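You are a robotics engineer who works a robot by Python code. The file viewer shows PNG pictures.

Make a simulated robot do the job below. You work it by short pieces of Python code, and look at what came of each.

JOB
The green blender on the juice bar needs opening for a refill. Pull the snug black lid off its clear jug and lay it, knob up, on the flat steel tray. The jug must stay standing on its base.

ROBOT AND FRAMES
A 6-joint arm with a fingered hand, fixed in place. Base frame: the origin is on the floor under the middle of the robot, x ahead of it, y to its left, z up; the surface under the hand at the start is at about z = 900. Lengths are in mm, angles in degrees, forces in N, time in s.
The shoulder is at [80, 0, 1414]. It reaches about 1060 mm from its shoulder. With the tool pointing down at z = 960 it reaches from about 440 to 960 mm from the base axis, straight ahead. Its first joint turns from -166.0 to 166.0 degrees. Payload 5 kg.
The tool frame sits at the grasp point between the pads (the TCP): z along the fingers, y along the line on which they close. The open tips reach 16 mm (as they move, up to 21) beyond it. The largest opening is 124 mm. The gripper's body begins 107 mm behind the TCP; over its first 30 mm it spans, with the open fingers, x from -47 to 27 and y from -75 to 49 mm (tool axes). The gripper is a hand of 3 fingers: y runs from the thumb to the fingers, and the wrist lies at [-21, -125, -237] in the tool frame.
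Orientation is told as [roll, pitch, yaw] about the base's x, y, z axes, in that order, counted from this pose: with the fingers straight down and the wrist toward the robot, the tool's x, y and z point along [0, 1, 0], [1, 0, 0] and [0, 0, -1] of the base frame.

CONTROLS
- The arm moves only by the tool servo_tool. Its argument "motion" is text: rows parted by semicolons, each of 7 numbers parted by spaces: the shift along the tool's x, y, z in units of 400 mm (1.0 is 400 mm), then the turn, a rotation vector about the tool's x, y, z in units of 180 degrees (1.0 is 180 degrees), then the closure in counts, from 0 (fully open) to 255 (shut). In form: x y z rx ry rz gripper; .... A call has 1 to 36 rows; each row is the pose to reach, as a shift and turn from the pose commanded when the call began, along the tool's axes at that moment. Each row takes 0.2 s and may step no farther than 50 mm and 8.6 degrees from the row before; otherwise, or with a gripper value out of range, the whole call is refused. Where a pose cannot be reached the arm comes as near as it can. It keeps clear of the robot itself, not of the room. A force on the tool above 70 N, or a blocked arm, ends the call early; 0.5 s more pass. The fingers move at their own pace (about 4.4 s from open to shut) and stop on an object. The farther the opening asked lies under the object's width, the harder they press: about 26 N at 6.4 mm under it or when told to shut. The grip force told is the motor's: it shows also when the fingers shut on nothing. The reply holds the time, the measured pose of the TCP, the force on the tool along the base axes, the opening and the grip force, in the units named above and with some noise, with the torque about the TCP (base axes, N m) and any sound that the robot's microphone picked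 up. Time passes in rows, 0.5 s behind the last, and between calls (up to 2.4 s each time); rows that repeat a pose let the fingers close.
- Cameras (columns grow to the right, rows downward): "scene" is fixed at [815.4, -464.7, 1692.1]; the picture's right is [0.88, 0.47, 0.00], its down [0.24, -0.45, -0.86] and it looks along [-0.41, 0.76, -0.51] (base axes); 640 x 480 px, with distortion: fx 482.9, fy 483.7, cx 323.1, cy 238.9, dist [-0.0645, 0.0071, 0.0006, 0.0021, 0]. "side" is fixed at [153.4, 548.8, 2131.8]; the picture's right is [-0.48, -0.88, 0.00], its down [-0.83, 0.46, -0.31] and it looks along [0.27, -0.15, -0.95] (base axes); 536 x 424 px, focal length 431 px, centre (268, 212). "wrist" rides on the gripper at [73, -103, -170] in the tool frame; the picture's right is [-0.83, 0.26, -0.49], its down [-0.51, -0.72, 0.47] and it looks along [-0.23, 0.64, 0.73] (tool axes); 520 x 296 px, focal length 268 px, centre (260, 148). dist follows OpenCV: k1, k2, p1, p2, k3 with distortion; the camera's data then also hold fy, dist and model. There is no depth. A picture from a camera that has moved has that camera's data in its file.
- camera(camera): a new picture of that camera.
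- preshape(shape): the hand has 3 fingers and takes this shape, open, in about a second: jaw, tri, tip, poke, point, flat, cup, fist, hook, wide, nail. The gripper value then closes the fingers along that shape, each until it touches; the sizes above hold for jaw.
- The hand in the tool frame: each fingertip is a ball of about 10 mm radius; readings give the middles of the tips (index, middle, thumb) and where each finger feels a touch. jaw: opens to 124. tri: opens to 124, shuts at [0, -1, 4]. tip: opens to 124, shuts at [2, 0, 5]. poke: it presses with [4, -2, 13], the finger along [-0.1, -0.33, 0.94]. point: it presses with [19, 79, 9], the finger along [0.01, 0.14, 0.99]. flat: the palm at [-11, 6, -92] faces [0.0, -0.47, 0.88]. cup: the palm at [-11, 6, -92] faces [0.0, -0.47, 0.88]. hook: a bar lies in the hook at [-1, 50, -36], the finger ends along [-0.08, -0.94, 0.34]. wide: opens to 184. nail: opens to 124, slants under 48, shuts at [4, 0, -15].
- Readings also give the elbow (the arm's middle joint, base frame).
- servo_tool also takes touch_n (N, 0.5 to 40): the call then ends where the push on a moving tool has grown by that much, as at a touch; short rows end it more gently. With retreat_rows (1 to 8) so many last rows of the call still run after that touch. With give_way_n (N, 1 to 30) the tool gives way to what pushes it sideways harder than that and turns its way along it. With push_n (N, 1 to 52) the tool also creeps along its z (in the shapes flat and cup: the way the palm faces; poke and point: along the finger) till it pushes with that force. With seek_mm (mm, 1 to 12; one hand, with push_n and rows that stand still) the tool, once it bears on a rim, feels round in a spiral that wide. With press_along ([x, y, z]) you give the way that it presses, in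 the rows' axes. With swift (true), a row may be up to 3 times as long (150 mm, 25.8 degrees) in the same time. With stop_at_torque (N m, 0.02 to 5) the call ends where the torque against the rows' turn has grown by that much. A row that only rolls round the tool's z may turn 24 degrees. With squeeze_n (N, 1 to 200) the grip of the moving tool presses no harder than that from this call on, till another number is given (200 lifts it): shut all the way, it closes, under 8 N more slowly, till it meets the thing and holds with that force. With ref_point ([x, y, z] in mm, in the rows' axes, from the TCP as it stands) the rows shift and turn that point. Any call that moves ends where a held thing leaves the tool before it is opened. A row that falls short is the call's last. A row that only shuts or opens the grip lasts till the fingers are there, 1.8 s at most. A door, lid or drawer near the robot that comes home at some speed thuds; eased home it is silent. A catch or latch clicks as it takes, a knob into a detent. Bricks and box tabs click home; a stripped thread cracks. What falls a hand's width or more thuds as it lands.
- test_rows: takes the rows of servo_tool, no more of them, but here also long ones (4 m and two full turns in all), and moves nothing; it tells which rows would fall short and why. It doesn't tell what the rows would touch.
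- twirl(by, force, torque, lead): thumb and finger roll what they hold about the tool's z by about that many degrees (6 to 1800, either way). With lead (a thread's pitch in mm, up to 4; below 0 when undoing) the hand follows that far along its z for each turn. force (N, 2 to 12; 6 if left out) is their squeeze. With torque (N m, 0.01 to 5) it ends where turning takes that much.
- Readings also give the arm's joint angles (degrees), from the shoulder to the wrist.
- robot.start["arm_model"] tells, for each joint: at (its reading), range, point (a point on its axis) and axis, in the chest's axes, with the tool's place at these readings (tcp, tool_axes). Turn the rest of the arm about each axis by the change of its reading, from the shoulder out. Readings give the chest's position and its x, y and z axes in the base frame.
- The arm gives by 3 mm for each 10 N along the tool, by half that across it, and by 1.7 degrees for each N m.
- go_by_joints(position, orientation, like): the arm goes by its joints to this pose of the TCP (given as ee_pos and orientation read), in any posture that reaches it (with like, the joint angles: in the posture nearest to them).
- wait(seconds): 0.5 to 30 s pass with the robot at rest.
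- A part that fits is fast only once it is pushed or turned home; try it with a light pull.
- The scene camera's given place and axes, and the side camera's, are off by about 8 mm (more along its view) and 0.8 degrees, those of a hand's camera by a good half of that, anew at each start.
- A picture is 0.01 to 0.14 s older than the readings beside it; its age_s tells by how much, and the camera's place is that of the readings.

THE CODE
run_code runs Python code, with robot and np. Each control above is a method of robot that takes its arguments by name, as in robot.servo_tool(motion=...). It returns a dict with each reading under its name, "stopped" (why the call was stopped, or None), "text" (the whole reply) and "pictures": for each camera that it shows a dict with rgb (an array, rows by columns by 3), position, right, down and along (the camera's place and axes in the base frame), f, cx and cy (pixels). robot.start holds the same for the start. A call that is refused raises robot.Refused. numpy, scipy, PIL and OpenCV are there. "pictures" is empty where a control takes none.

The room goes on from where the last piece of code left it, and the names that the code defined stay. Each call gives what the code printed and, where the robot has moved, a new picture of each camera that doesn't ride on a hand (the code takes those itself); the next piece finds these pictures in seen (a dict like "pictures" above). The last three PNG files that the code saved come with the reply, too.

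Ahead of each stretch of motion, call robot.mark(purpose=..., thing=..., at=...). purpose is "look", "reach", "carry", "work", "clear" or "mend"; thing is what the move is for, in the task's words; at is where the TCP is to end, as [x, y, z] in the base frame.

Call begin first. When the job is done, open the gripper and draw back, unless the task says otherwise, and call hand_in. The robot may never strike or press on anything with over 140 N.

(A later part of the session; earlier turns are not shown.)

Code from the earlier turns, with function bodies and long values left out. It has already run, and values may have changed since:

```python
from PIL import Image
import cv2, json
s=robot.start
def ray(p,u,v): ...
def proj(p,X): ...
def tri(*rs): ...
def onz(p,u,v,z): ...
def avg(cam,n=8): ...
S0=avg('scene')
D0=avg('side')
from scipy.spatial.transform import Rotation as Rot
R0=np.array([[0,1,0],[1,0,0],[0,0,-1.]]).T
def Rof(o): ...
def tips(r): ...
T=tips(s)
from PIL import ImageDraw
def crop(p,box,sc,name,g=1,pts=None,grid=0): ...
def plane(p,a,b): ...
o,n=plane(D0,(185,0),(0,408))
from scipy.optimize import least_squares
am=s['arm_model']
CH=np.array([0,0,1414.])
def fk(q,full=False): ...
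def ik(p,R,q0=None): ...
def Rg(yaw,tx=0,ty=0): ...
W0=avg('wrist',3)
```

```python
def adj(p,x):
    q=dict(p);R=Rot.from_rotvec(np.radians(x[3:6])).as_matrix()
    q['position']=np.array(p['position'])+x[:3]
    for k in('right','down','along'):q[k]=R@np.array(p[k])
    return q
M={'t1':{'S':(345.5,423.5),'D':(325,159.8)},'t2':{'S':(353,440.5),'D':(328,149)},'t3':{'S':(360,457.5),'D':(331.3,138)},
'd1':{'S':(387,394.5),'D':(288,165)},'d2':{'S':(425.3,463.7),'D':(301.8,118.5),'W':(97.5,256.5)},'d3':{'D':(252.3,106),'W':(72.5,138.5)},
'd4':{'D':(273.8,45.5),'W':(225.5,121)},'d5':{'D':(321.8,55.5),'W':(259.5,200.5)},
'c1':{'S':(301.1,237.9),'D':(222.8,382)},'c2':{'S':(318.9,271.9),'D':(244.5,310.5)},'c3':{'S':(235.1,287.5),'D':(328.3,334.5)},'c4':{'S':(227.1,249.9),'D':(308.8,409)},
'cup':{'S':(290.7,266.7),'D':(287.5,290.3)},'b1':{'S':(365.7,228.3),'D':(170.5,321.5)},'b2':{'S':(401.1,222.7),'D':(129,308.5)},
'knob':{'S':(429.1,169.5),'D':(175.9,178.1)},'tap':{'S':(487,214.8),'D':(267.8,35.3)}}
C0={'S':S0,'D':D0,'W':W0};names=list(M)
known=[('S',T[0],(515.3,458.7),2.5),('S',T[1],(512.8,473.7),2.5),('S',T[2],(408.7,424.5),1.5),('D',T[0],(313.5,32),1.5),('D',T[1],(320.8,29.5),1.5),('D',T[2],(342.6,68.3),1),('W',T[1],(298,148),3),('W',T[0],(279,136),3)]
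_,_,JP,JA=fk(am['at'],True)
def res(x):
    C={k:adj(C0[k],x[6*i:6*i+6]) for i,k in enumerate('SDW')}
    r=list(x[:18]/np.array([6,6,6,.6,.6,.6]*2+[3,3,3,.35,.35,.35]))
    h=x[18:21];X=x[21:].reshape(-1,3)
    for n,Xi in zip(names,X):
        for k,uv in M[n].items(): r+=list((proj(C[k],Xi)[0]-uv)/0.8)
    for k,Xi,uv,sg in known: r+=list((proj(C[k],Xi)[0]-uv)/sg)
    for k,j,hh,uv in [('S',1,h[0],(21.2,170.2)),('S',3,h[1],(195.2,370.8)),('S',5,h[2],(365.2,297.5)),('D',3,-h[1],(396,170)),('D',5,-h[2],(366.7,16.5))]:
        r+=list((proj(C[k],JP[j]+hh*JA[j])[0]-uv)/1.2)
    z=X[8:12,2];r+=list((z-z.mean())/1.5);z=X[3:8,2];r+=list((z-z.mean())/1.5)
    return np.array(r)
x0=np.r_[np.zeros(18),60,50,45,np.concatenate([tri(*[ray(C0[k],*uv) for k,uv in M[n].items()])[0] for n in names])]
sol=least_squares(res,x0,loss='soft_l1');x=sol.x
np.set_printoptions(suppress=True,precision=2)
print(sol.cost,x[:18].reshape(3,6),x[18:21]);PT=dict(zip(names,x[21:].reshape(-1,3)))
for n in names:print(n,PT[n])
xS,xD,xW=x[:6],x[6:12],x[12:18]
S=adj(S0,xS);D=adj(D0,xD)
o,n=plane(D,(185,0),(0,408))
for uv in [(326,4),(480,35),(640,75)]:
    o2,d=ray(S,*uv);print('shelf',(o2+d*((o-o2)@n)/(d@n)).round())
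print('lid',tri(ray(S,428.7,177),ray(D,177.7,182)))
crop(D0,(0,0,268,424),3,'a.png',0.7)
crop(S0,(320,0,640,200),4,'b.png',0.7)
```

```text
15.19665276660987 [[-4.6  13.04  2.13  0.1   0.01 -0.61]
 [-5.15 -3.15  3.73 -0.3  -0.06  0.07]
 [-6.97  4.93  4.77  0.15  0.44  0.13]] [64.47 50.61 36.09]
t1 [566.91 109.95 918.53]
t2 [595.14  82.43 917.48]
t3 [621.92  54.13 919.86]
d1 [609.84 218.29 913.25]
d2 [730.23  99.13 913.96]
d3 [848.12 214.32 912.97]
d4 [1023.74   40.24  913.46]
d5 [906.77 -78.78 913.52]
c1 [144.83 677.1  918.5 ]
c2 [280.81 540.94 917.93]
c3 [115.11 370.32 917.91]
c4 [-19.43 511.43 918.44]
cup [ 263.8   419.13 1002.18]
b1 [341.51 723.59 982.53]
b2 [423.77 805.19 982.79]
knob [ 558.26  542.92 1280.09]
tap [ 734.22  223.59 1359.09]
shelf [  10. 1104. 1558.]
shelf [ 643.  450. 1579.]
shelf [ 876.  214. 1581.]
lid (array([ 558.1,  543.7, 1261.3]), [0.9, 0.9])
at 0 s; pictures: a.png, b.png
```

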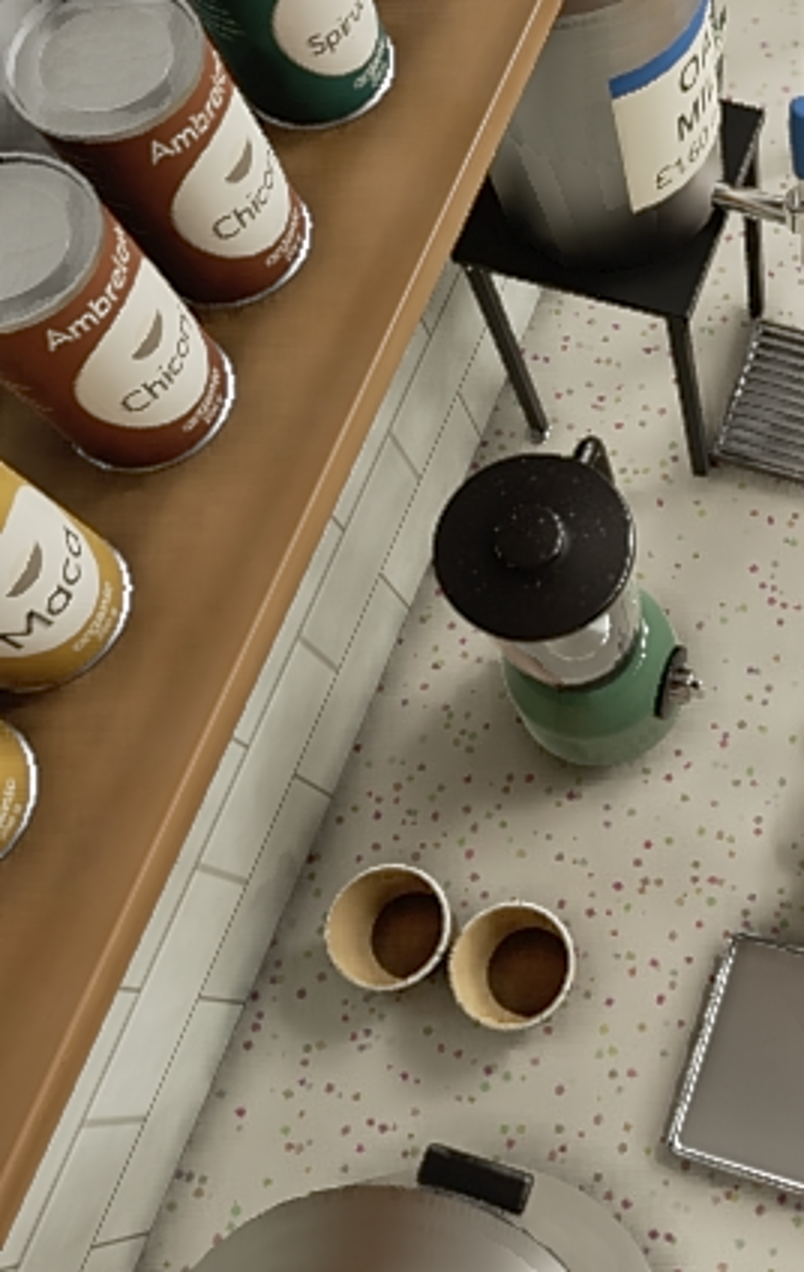

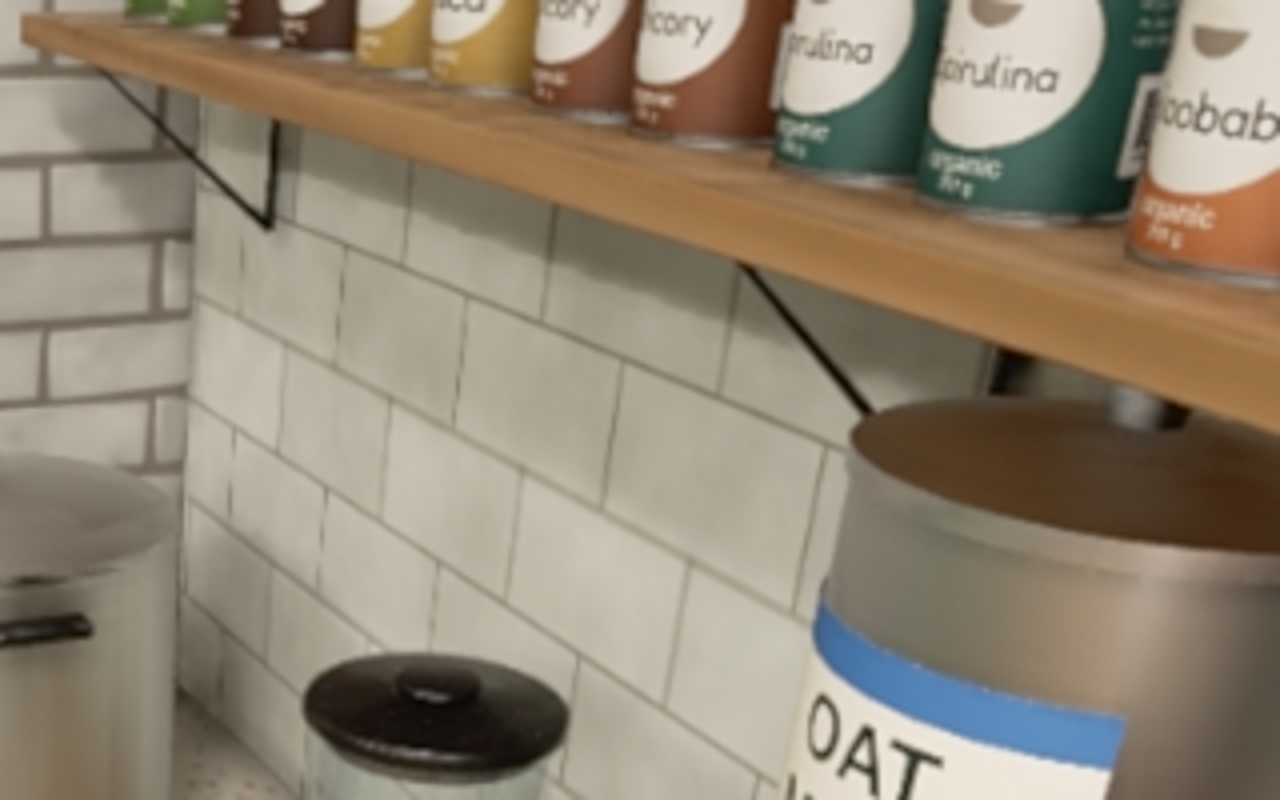

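```python
from scipy.interpolate import CubicSpline
cmd=[np.array([783.1,0,1133.]),Rg(0)]
def rows(poses):
    p0,Rc=cmd;out=[]
    for p,R,g in poses:
        d=Rc.T@(np.array(p)-p0)/400;rv=Rot.from_matrix(Rc.T@R).as_rotvec()/np.pi
        out.append(' '.join('%.5f'%v for v in np.r_[d,rv])+' %d'%round(g))
    return '; '.join(out)
def go(poses,**kw):
    global last
    r=robot.servo_tool(motion=rows(poses),**kw);last=r
    if r['stopped'] is None: cmd[0]=np.array(poses[-1][0],float);cmd[1]=poses[-1][1]
    else: cmd[0]=np.array(r['ee_pos'],float);cmd[1]=Rof(r['orientation'])
    print(r['text']);return r
def spl(way,n):
    way=np.array(way,float);d=np.r_[0,np.cumsum(np.linalg.norm(np.diff(way[:,:3],axis=0),axis=1))];cs=CubicSpline(d/d[-1],way,bc_type='natural')
    u=np.arange(1,n+1)/n;u=0.75*(u*u*(3-2*u))+0.25*u
    return [(w[:3],Rg(w[3],w[4]),float(np.clip(w[5],0,255))) for w in cs(u)]
K=np.array([558.2,543.3,1281.])
pre=K+Rg(47)@np.array([-35,-75,-37.]);print(pre)
path=spl([[783.1,0,1133,0,0,0],[680,70,1160,12,-3,20],[575,205,1220,28,-8,50],[525,360,1290,41,-9,80],[*pre,47,-6,100]],20)
q=am['at']
hand=np.array([[a,b,c] for a in(-37,0,31) for b in(-83,0,91) for c in(-120,-60,0,15)]+[[73,-103,-170]])
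for p,R,g in path:
    q,c=ik(p,R,q);H=p+hand@R.T
    print(p.round(),q,c,'tap',np.linalg.norm(H[:,:2]-PT['tap'][:2],axis=1).min().round(),'n',((H[:,0]+H[:,1])*.7071).max().round(),'elbow',fk(q,True)[2][3].round())
print(robot.test_rows(motion=rows(path))['text'])
```

```text
[ 532.65  464.58 1318.  ]
[ 774.    5. 1135.] [   1.8   39.9   -0.    98.9    1.8 -101.6   -1.9] 0.0 tap 161.0 n 638.0 elbow [ 376.   -9. 1121.]
[ 760.   14. 1138.] [   1.3   38.6    0.   102.     2.5 -103.1   -2.6] 0.0 tap 164.0 n 635.0 elbow [ 370.   -7. 1115.]
[ 741.   26. 1143.] [   0.7   37.1   -0.   106.     3.4 -105.1   -3.3] 0.0 tap 167.0 n 632.0 elbow [ 362.   -3. 1107.]
[ 720.   40. 1148.] [  -0.3   35.4   -0.   110.6    4.6 -107.4   -4.1] 0.0 tap 154.0 n 628.0 elbow [ 353.    1. 1099.]
[ 695.   57. 1155.] [  -1.5   33.8   -0.   115.3    5.8 -109.9   -4.7] 0.0 tap 127.0 n 625.0 elbow [ 344.    7. 1091.]
[ 670.   79. 1163.] [  -3.2   32.4    0.   120.     7.  -112.4   -5. ] 0.0 tap 96.0 n 624.0 elbow [ 335.   14. 1085.]
[ 646.  103. 1174.] [  -5.5   31.5    0.   124.4    8.  -114.8   -5. ] 0.0 tap 65.0 n 625.0 elbow [ 329.   24. 1081.]
[ 622.  132. 1186.] [  -8.4   31.2   -0.   128.1    8.8 -117.1   -4.6] 0.0 tap 48.0 n 630.0 elbow [ 326.   36. 1080.]
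[ 600.  163. 1200.] [ -11.9   31.6   -0.   131.1    9.2 -119.3   -3.9] 0.0 tap 55.0 n 637.0 elbow [ 326.   52. 1082.]
[ 580.  196. 1215.] [ -15.9   32.8    0.   133.1    9.2 -121.4   -3.2] 0.0 tap 58.0 n 646.0 elbow [ 328.   71. 1087.]
[ 562.  229. 1232.] [ -20.1   34.6   -0.   134.1    8.8 -123.2   -2.4] 0.0 tap 76.0 n 657.0 elbow [ 332.   92. 1095.]
[ 547.  263. 1249.] [ -24.4   36.9    0.   133.9    8.  -124.8   -1.8] 0.0 tap 108.0 n 670.0 elbow [ 336.  116. 1106.]
[ 536.  297. 1265.] [ -28.5   39.6    0.   132.5    7.  -125.7   -1.3] 0.0 tap 142.0 n 685.0 elbow [ 339.  141. 1120.]
[ 528.  330. 1279.] [ -32.2   42.2   -0.   130.     6.  -125.9   -1.1] 0.0 tap 175.0 n 702.0 elbow [ 341.  164. 1133.]
[ 525.  362. 1291.] [ -35.4   44.8   -0.   126.6    5.1 -125.5   -1.1] 0.0 tap 205.0 n 721.0 elbow [ 341.  186. 1148.]
[ 525.  391. 1300.] [ -37.9   47.2    0.   122.6    4.3 -124.5   -1.1] 0.0 tap 230.0 n 741.0 elbow [ 341.  204. 1161.]
[ 527.  416. 1306.] [ -39.8   49.4   -0.   118.5    3.8 -123.3   -1.2] 0.0 tap 246.0 n 759.0 elbow [ 342.  218. 1174.]
[ 529.  438. 1312.] [ -41.3   51.2    0.   114.7    3.5 -122.1   -1.2] 0.0 tap 259.0 n 776.0 elbow [ 342.  230. 1185.]
[ 531.  454. 1316.] [ -42.3   52.7   -0.   111.8    3.3 -121.1   -1.3] 0.0 tap 269.0 n 790.0 elbow [ 342.  238. 1194.]
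[ 533.  465. 1318.] [ -42.9   53.6    0.   109.8    3.2 -120.4   -1.4] 0.0 tap 276.0 n 798.0 elbow [ 342.  243. 1200.]
would fall short: row 8, 9, 10, 11, 12, 13, 14, 15, 16, 17, 18, 19, 20 (row 8: joint 5 at its end (1 is at the shoulder); short by 27.0 mm and 2.0 degrees; no clear posture reaches the last pose from here; it does with the tool turned by [15.0, 0.0, 1.0] degrees about the base axes)
fingertips at the last pose, as now bent (base frame): [[575.0, 522.0, 1321.0], [594.0, 506.0, 1320.0], [484.0, 412.0, 1308.0]]
at 0 s; pictures: scene, side
```

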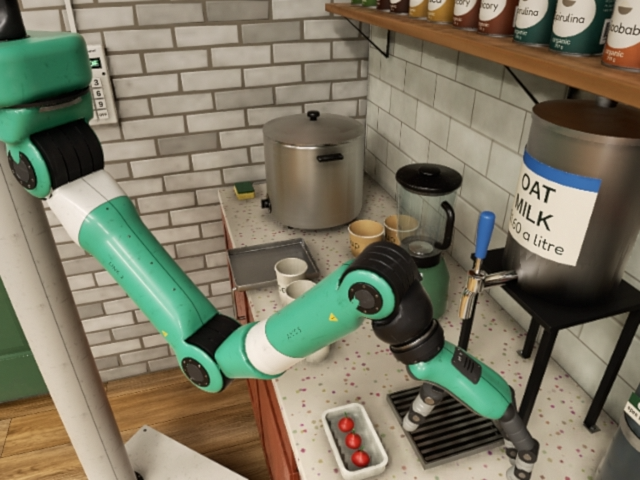

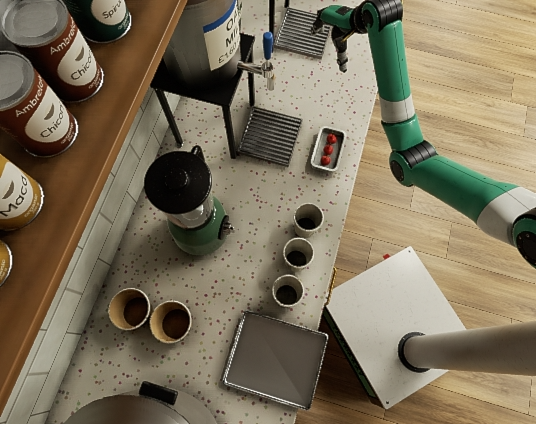

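```python
pre=K+Rg(48)@np.array([-35,-60,-42.]);print(pre)
path=spl([[783.1,0,1133,0,0,0],[672,68,1160,12,-10,25],[568,205,1220,28,-24,55],[522,365,1290,42,-25,85],[*pre,48,-15,100]],20)
def chk(path,q=None):
    q=am['at'] if q is None else q
    for p,R,g in path:
        q,c=ik(p,R,q);H=p+hand@R.T
        print(p.round(),q,c,'tap',np.linalg.norm(H[:,:2]-PT['tap'][:2],axis=1).min().round(),'n',((H[:,0]+H[:,1])*.7071).max().round(),'elbow',fk(q,True)[2][3].round())
    print(robot.test_rows(motion=rows(path))['text'])
chk(path)
print(robot.test_rows(motion=rows(path+[(K+[0,0,30],Rg(50,-2),100),(K+[0,0,3],Rg(50),100),(K+[0,0,25],Rg(50),100),(K+[0,0,30],Rg(50),100),(K+[0,0,35],Rg(50),100),(K+[0,0,40],Rg(50),100),(K+[0,0,50],Rg(50),100),(K+[0,0,60],Rg(50),100)]))['text'])
print(onz(D,298,253,1002),onz(D,308.5,217,1002))
```

```text
[ 544.06  475.29 1323.  ]
[ 773.    5. 1135.] [   1.9   39.5   -0.    99.5    1.8 -101.2   -1.9] 0.0 tap 162.0 n 638.0 elbow [ 374.  -10. 1119.]
[ 758.   13. 1138.] [   1.5   37.6   -0.   103.5    2.6 -102.1   -2.6] 0.0 tap 167.0 n 634.0 elbow [ 364.   -7. 1110.]
[ 738.   24. 1142.] [   0.9   35.2   -0.   108.6    3.7 -103.2   -3.4] 0.0 tap 169.0 n 629.0 elbow [ 351.   -4. 1098.]
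[ 715.   38. 1148.] [   0.2   32.5   -0.   114.3    5.1 -104.2   -4.1] 0.0 tap 155.0 n 624.0 elbow [ 336.   -1. 1086.]
[ 689.   55. 1155.] [  -0.8   29.6    0.   120.3    6.7 -105.1   -4.7] 0.0 tap 128.0 n 619.0 elbow [ 319.    3. 1073.]
[ 663.   76. 1163.] [  -2.3   26.9   -0.   126.2    8.3 -105.5   -5.1] 0.0 tap 98.0 n 617.0 elbow [ 303.    9. 1062.]
[ 638.  101. 1174.] [  -4.3   24.5    0.   131.7    9.8 -105.4   -5.1] 0.0 tap 69.0 n 618.0 elbow [ 287.   16. 1053.]
[ 614.  130. 1186.] [  -7.1   22.5   -0.   136.4   10.8 -104.9   -4.8] 0.0 tap 56.0 n 622.0 elbow [ 274.   24. 1046.]
[ 592.  163. 1201.] [ -10.6   21.4   -0.   140.2   11.3 -104.2   -4.2] 0.0 tap 64.0 n 629.0 elbow [ 265.   35. 1042.]
[ 572.  198. 1217.] [ -14.7   21.2    0.   142.8   11.2 -103.9   -3.5] 0.0 tap 68.0 n 639.0 elbow [ 261.   47. 1042.]
[ 554.  233. 1233.] [ -19.2   22.2    0.   144.3   10.6 -104.2   -2.8] 0.0 tap 88.0 n 650.0 elbow [ 263.   64. 1045.]
[ 539.  269. 1250.] [ -23.9   24.4    0.   144.4    9.7 -105.2   -2.1] 0.0 tap 121.0 n 664.0 elbow [ 270.   84. 1053.]
[ 528.  305. 1266.] [ -28.3   27.5   -0.   143.     8.6 -106.7   -1.6] 0.0 tap 155.0 n 681.0 elbow [ 280.  108. 1064.]
[ 523.  339. 1280.] [ -32.2   31.3    0.   140.1    7.5 -108.3   -1.3] 0.0 tap 188.0 n 700.0 elbow [ 291.  133. 1080.]
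[ 522.  372. 1292.] [ -35.3   35.3    0.   135.9    6.7 -109.7   -1.2] 0.0 tap 215.0 n 722.0 elbow [ 302.  157. 1098.]
[ 526.  401. 1302.] [ -37.7   39.3    0.   130.8    6.  -110.8   -1.2] 0.0 tap 236.0 n 746.0 elbow [ 312.  179. 1118.]
[ 531.  427. 1310.] [ -39.5   43.    -0.   125.4    5.5 -111.5   -1.3] 0.0 tap 250.0 n 769.0 elbow [ 321.  198. 1138.]
[ 537.  449. 1316.] [ -40.8   46.1   -0.   120.5    5.2 -111.8   -1.5] 0.0 tap 261.0 n 789.0 elbow [ 327.  213. 1155.]
[ 541.  465. 1320.] [ -41.7   48.5   -0.   116.5    5.  -111.9   -1.6] 0.0 tap 269.0 n 804.0 elbow [ 332.  224. 1169.]
[ 544.  475. 1323.] [ -42.3   50.     0.   113.8    4.9 -111.9   -1.7] 0.0 tap 273.0 n 814.0 elbow [ 334.  231. 1178.]
every row is in reach
fingertips at the last pose, as now bent (base frame): [[584.0, 533.0, 1337.0], [603.0, 517.0, 1336.0], [498.0, 424.0, 1302.0]]
every row is in reach
fingertips at the last pose, as now bent (base frame): [[597.0, 603.0, 1337.0], [617.0, 588.0, 1336.0], [512.0, 488.0, 1339.0]]
[ 337.2  345.6 1002. ] [ 411.5  269.5 1002. ]
at 0 s; pictures: scene, side
```

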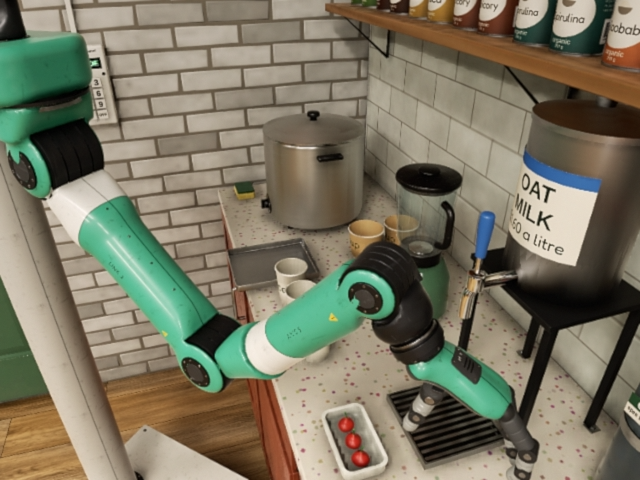

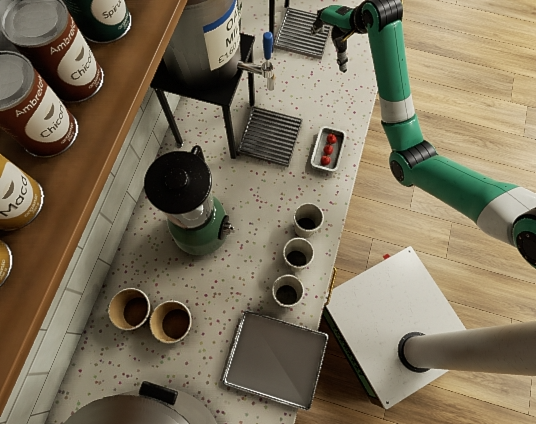

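```python
robot.mark(purpose='reach',thing='black lid of the blender',at=[558,543,1286])
r=go(path)
W1=avg('wrist',6);S1=avg('scene',4);D1=avg('side',4);r1=robot.camera(camera='wrist');print(r1['text'])
T1=tips(r1)
def circ(c,rad,n=36): 
    a=np.linspace(0,2*np.pi,n,endpoint=False);return np.array(c)+np.stack([rad*np.cos(a),rad*np.sin(a),0*a],1)
pts=np.vstack([T1,K,circ(K,24,12),circ(K-[0,0,19],76,24)])
crop(W1,(100,30,420,270),4,'a.png',0.5,pts)
crop(adj(S1,xS),(340,60,500,220),6,'b.png',0.6,pts)
crop(adj(D1,xD),(125,90,285,230),6,'c.png',0.6,pts)
```

```text
t: 4.5
ee_pos: [543.2, 475.1, 1322.7]
orientation: [-0.1, -14.8, 48.2]
contact_force: [0.2, -0.9, 0.0]
wrist_torque: [0.05, 0.04, 0.0]
finger_gap: 75.9
finger_force: 0.1
shape: jaw
fingertips: [[8.8, 47.0, 5.0], [-14.7, 48.0, 4.8], [-0.6, -47.5, 5.9]]
joint angles: [-42.3, 50.1, 0.0, 113.7, 5.0, -112.1, -1.8]
elbow: [333.8, 228.5, 1178.9]
joints allow a turn about the tool's z of: [40.0, -50.0]
chest position: [1.4, 0.4, 1412.7]
chest axes: [[1.0, 0.0, 0.0], [0.0, 1.0, 0.0], [0.0, 0.0, 1.0]]
taken
Traceback (most recent call last):
  File "code8", line 5, in <module>
    T1=tips(r1)
  File "code3", line 5, in tips
    def tips(r): return np.array(r['ee_pos'])+np.array(r['fingertips'])@Rof(r['orientation']).T
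                                 ~^^^^^^^^^^
KeyError: 'ee_pos'
at 4 s; pictures: scene, side
```

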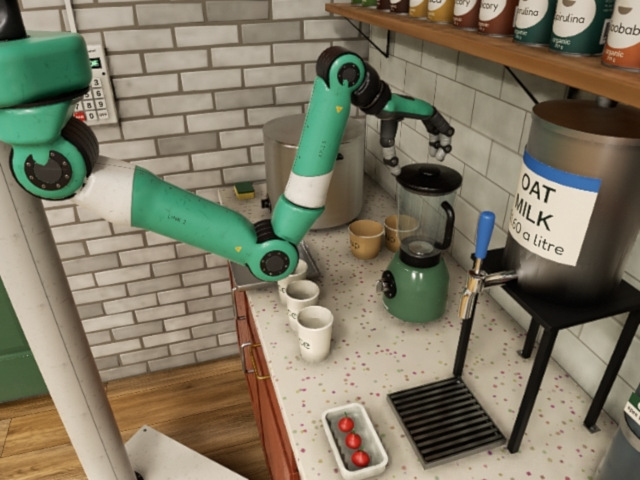

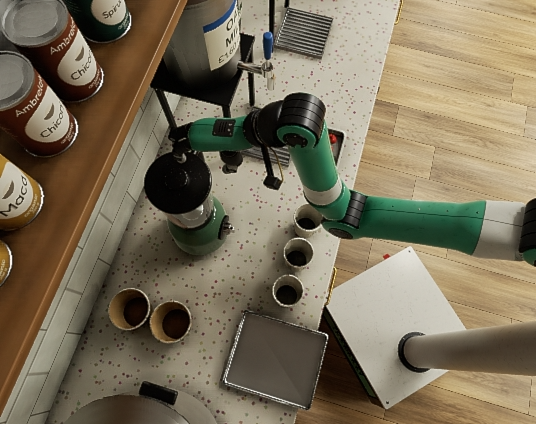

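```python
r1=r;T1=tips(r1);print(T1)
def circ(c,rad,n=36): 
    a=np.linspace(0,2*np.pi,n,endpoint=False);return np.array(c)+np.stack([rad*np.cos(a),rad*np.sin(a),0*a],1)
pts=np.vstack([T1,K,circ(K,24,12),circ(K-[0,0,19],76,24)])
crop(W1,(100,60,400,296),4,'a.png',0.5,pts)
crop(adj(S1,xS),(370,110,480,210),10,'b.png',0.6,pts)
crop(adj(D1,xD),(135,110,255,220),9,'c.png',0.6,pts)
```

```text
[[ 567.79  515.79 1329.86]
 [ 585.91  500.8  1330.35]
 [ 514.05  441.58 1304.86]]
at 4 s; pictures: a.png, b.png, c.png
```

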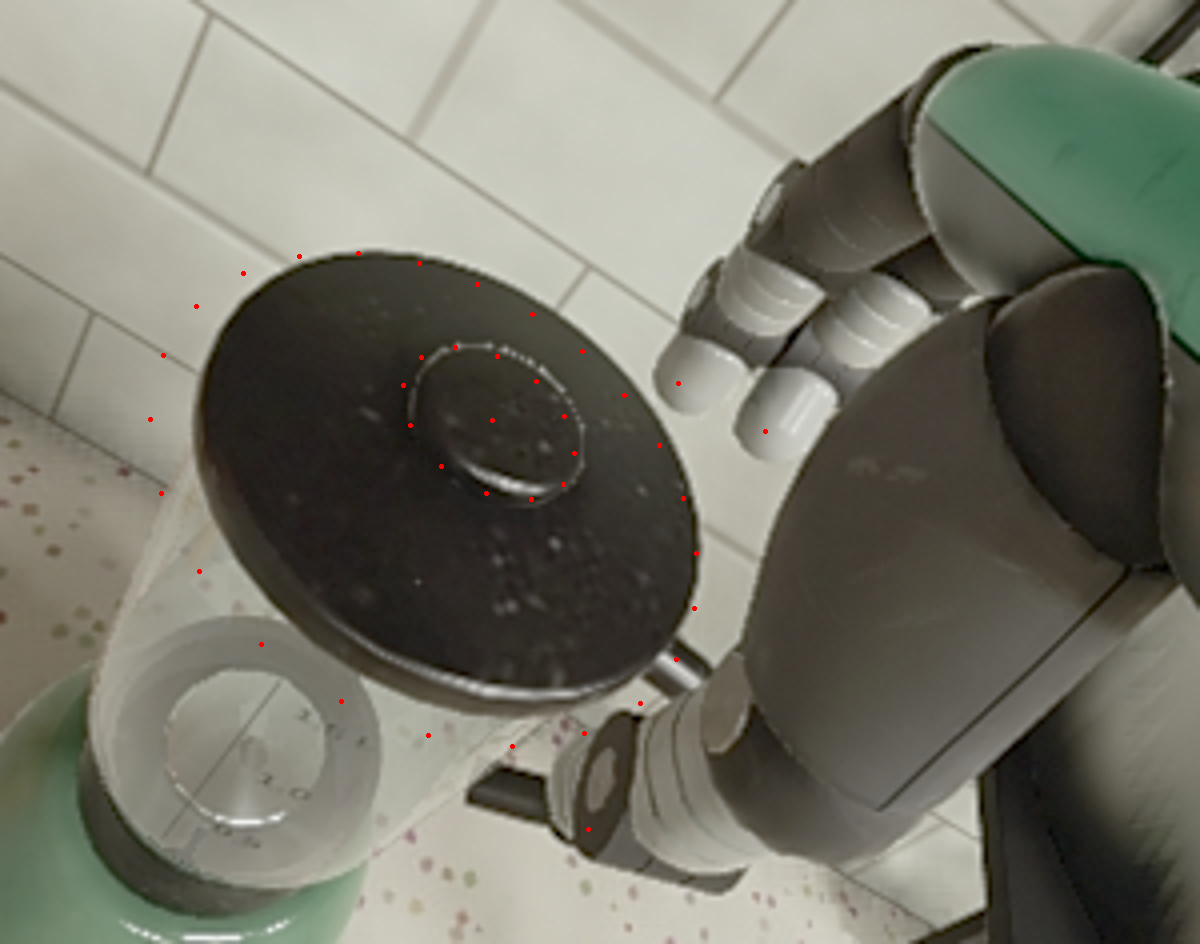

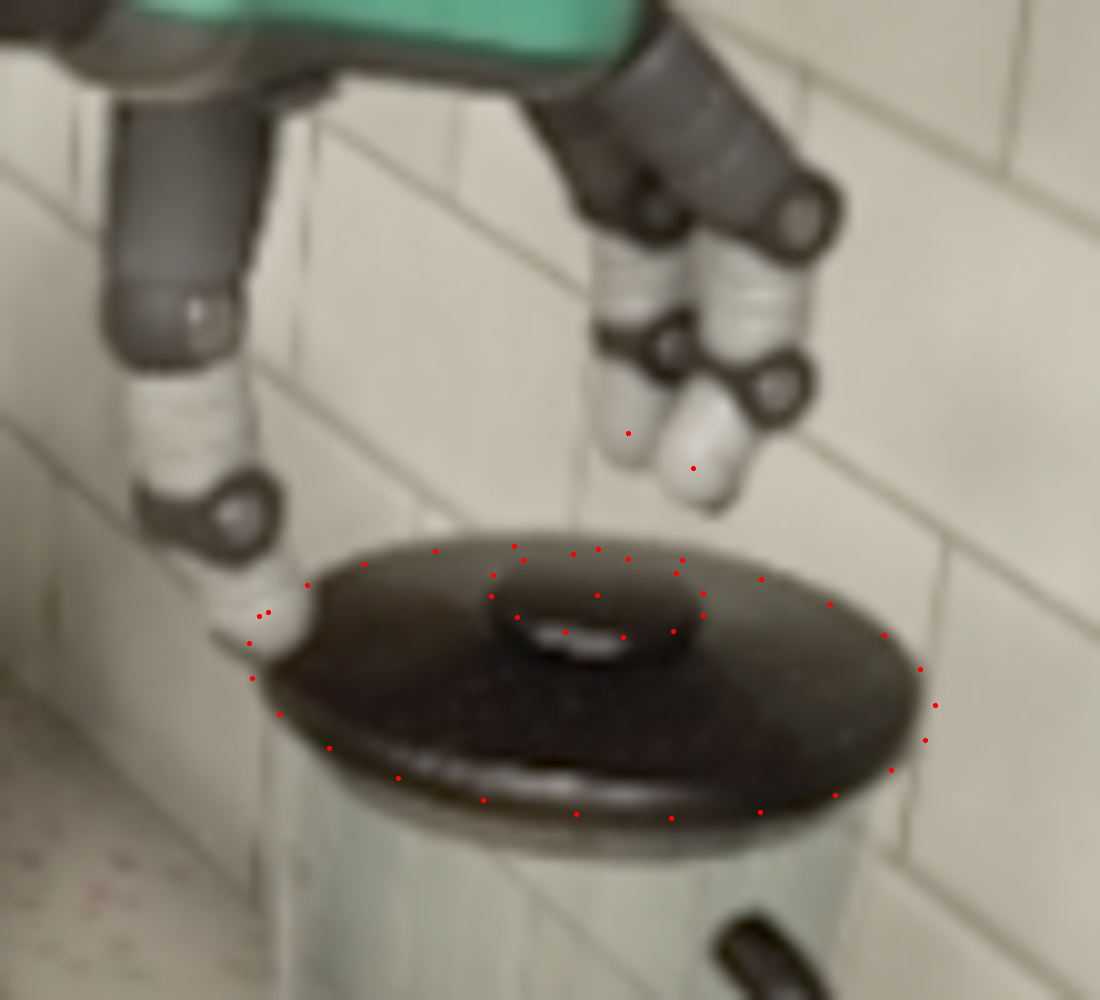

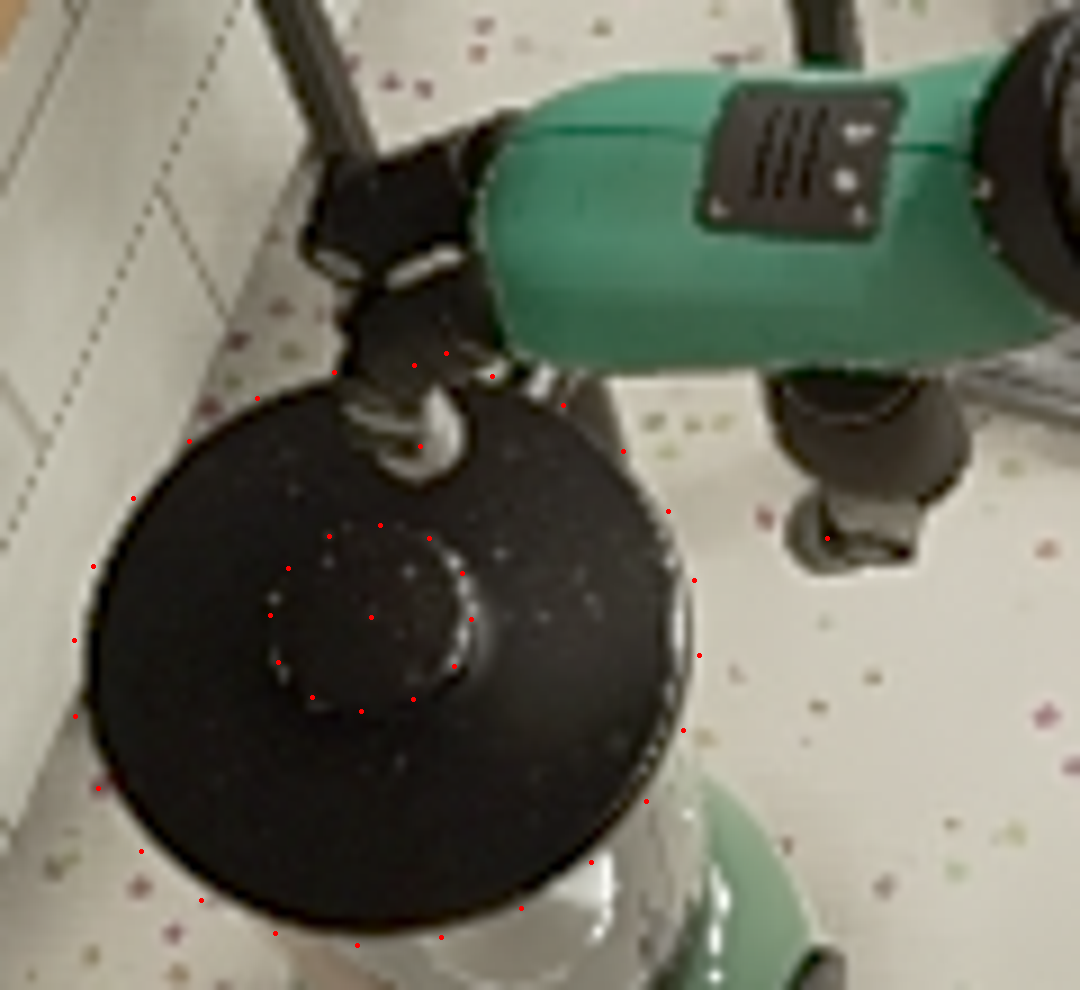

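```python
YAW=50
G=np.array([558.4,543.0,0])+Rg(YAW)@np.array([2.5,0,0.])
path=spl([[*pre,48,-15,100],[G[0]-3,G[1]-22,1316,49.5,-4,112],[G[0],G[1],1296,YAW,0,120]],8)
q=r1['joint angles']
for p,R,g in path: q,c=ik(p,R,q);print(p,q[5])
r=go(path)
W2=avg('wrist',3);S2=avg('scene',3)
pts=np.vstack([tips(r),K,circ(K,24,12)])
crop(W2,(100,60,400,296),4,'a.png',0.5,pts)
crop(adj(S2,xS),(370,110,480,210),10,'b.png',0.6,pts)
```

```text
[ 545.17  480.5  1323.09] -112.3
[ 547.17  489.95 1323.08] -113.1
[ 549.63  501.91 1322.29] -113.7
[ 552.06  514.45 1319.59] -114.0
[ 553.98  525.72 1314.05] -113.8
[ 555.26  534.69 1306.55] -113.2
[ 556.07  541.15 1299.83] -112.6
[ 556.48  544.61 1296.  ] -112.3
t: 6.6
ee_pos: [555.5, 544.3, 1295.9]
orientation: [-0.1, -0.1, 49.9]
contact_force: [0.4, -0.1, 0.3]
wrist_torque: [0.01, -0.04, 0.0]
finger_gap: 66.7
finger_force: 0.0
shape: jaw
fingertips: [[7.7, 42.4, 4.7], [-15.2, 43.0, 4.4], [0.1, -43.0, 3.8]]
joint angles: [-46.6, 59.5, 0.0, 89.9, 2.1, -112.4, -1.9]
elbow: [340.4, 276.8, 1236.4]
joints allow a turn about the tool's z of: [30.0, -60.0]
chest position: [1.4, 0.5, 1412.7]
chest axes: [[1.0, 0.0, 0.0], [0.0, 1.0, -0.0001], [0.0, 0.0001, 1.0]]
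at 7 s; pictures: scene, side, a.png, b.png
```

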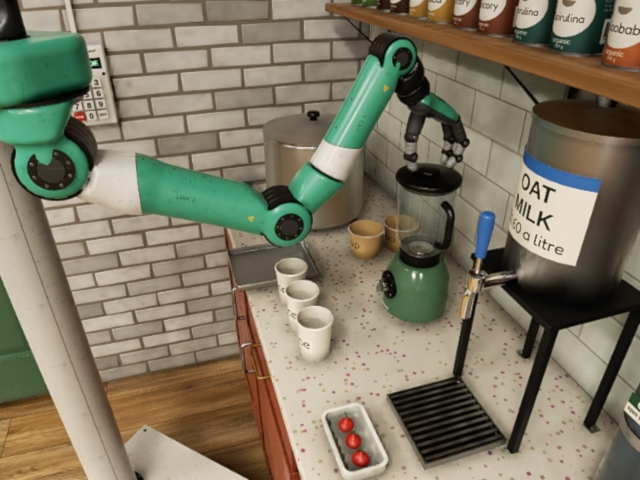

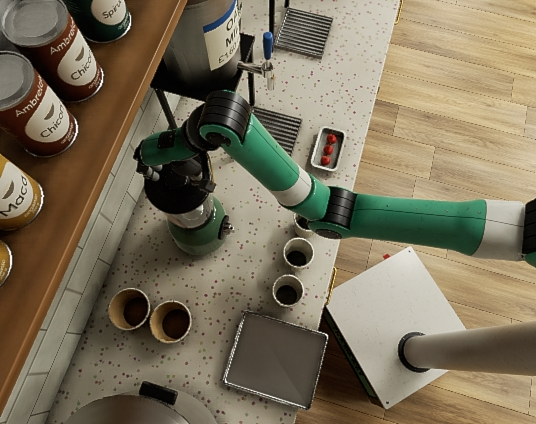

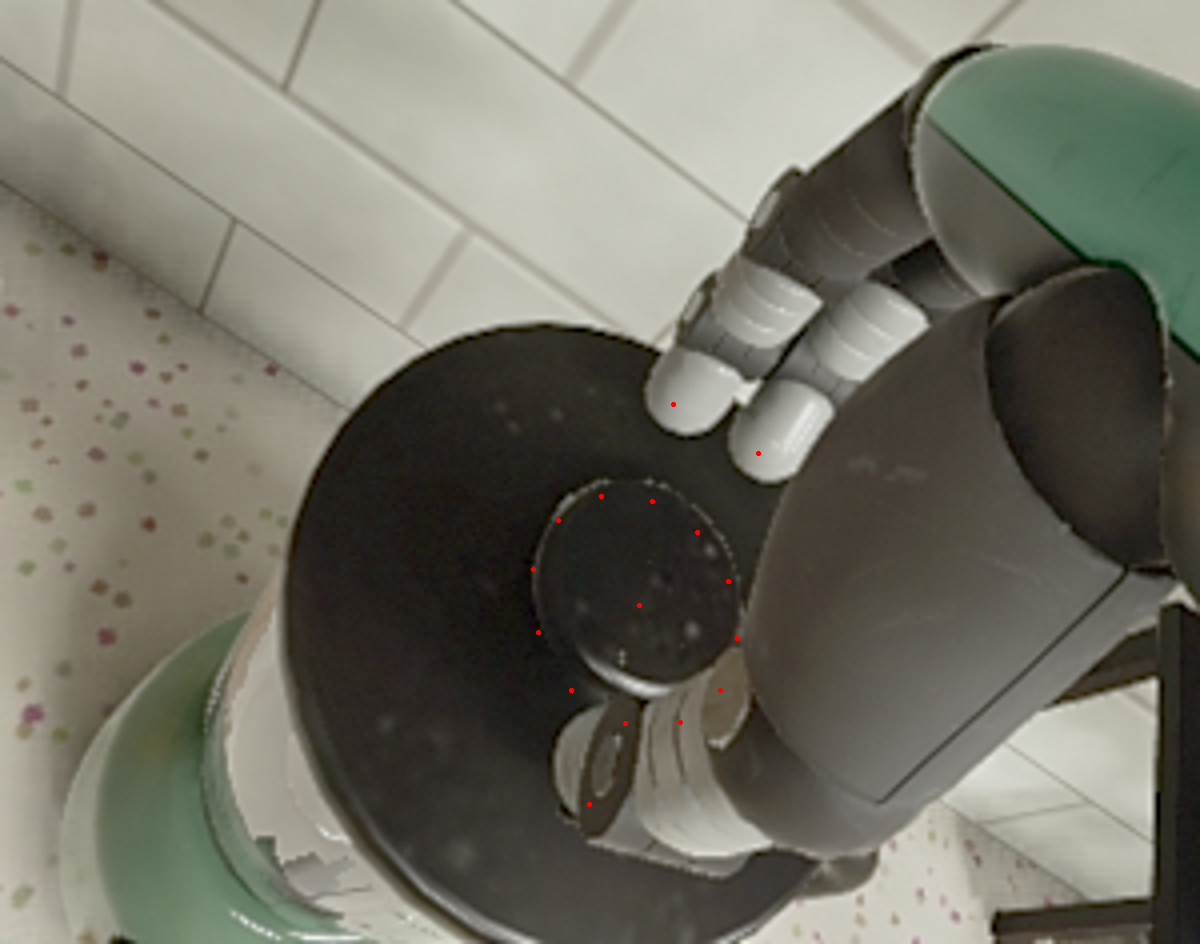

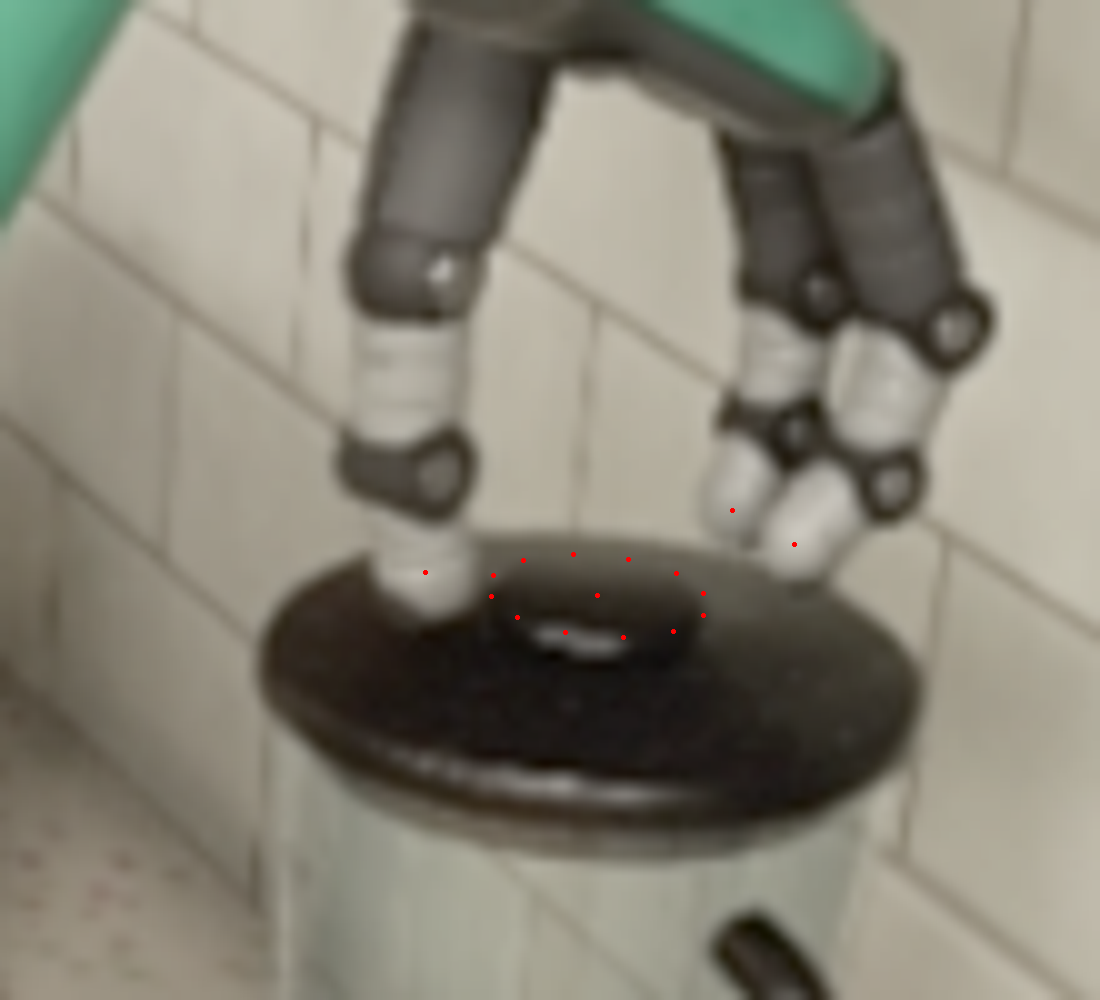

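```python
G=G+[0.8,0.3,0]
r=go([(np.array([G[0],G[1],z]),Rg(YAW),120) for z in [1292,1289,1286.5,1284.5,1283,1281.5,1280,1278.5,1277,1275.5]],touch_n=2)
```

```text
t: 8.3
ee_pos: [558.3, 544.5, 1283.4]
orientation: [-0.1, -0.1, 50.0]
contact_force: [-0.5, -0.1, 1.5]
wrist_torque: [0.02, -0.03, -0.02]
finger_gap: 66.7
finger_force: 0.2
shape: jaw
fingertips: [[7.7, 42.4, 4.7], [-15.2, 43.0, 4.4], [0.1, -43.0, 3.8]]
touch: [[12.6, 45.2, 15.9], -, [5.5, -48.9, 16.7]]
joint angles: [-46.4, 58.2, 0.0, 90.1, 2.2, -111.3, -2.0]
elbow: [339.0, 270.8, 1228.5]
joints allow a turn about the tool's z of: [40.0, -60.0]
chest position: [1.4, 0.5, 1412.7]
chest axes: [[1.0, 0.0, 0.0], [0.0, 1.0, 0.0], [0.0, 0.0, 1.0]]
stopped in row 6: the force on the tool changed by as much as was asked; the commanded pose now lies on the row's line, as far along as the tool got
at 8 s; pictures: scene, side
```

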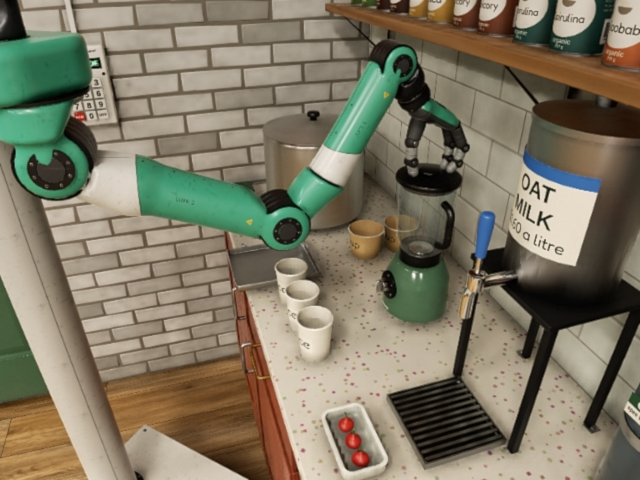

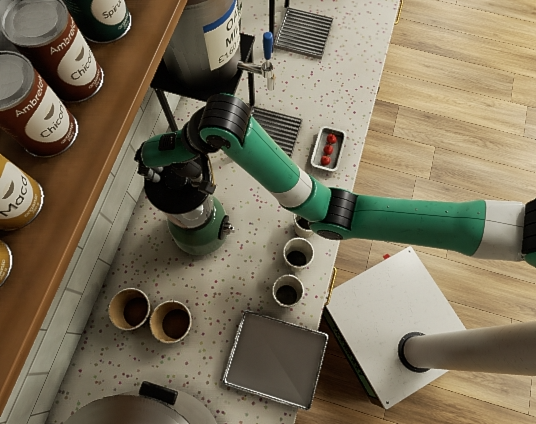

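```python
r=go([(cmd[0],cmd[1],255)]*2)
W3=avg('wrist',3);S3=avg('scene',6);D3=avg('side',4)
pts=np.vstack([tips(r)])
crop(W3,(100,60,400,296),4,'a.png',0.5,pts)
crop(adj(S3,xS),(370,110,480,210),10,'b.png',0.6,pts)
```

```text
t: 10.2
ee_pos: [558.2, 544.1, 1284.8]
orientation: [0.0, -0.1, 50.0]
contact_force: [-0.1, 0.4, 0.0]
mean force: [-0.09, -0.23, 1.39]
wrist_torque: [0.06, -0.02, 0.03]
finger_gap: 39.6
finger_force: 26.4
shape: jaw
fingertips: [[8.1, 28.8, 4.9], [-15.7, 27.2, 4.7], [-0.6, -34.4, 4.5]]
touch: [[8.0, 23.6, 5.6], [-13.8, 20.3, 4.9], [1.0, -27.3, 4.2]]
joint angles: [-46.5, 58.2, 0.0, 90.3, 2.2, -111.4, -2.0]
elbow: [336.5, 270.5, 1228.6]
joints allow a turn about the tool's z of: [40.0, -60.0]
chest position: [1.4, 0.5, 1412.7]
chest axes: [[1.0, 0.0, 0.0], [0.0, 1.0, 0.0], [0.0, 0.0, 1.0]]
at 10 s; pictures: scene, side, a.png, b.png
```

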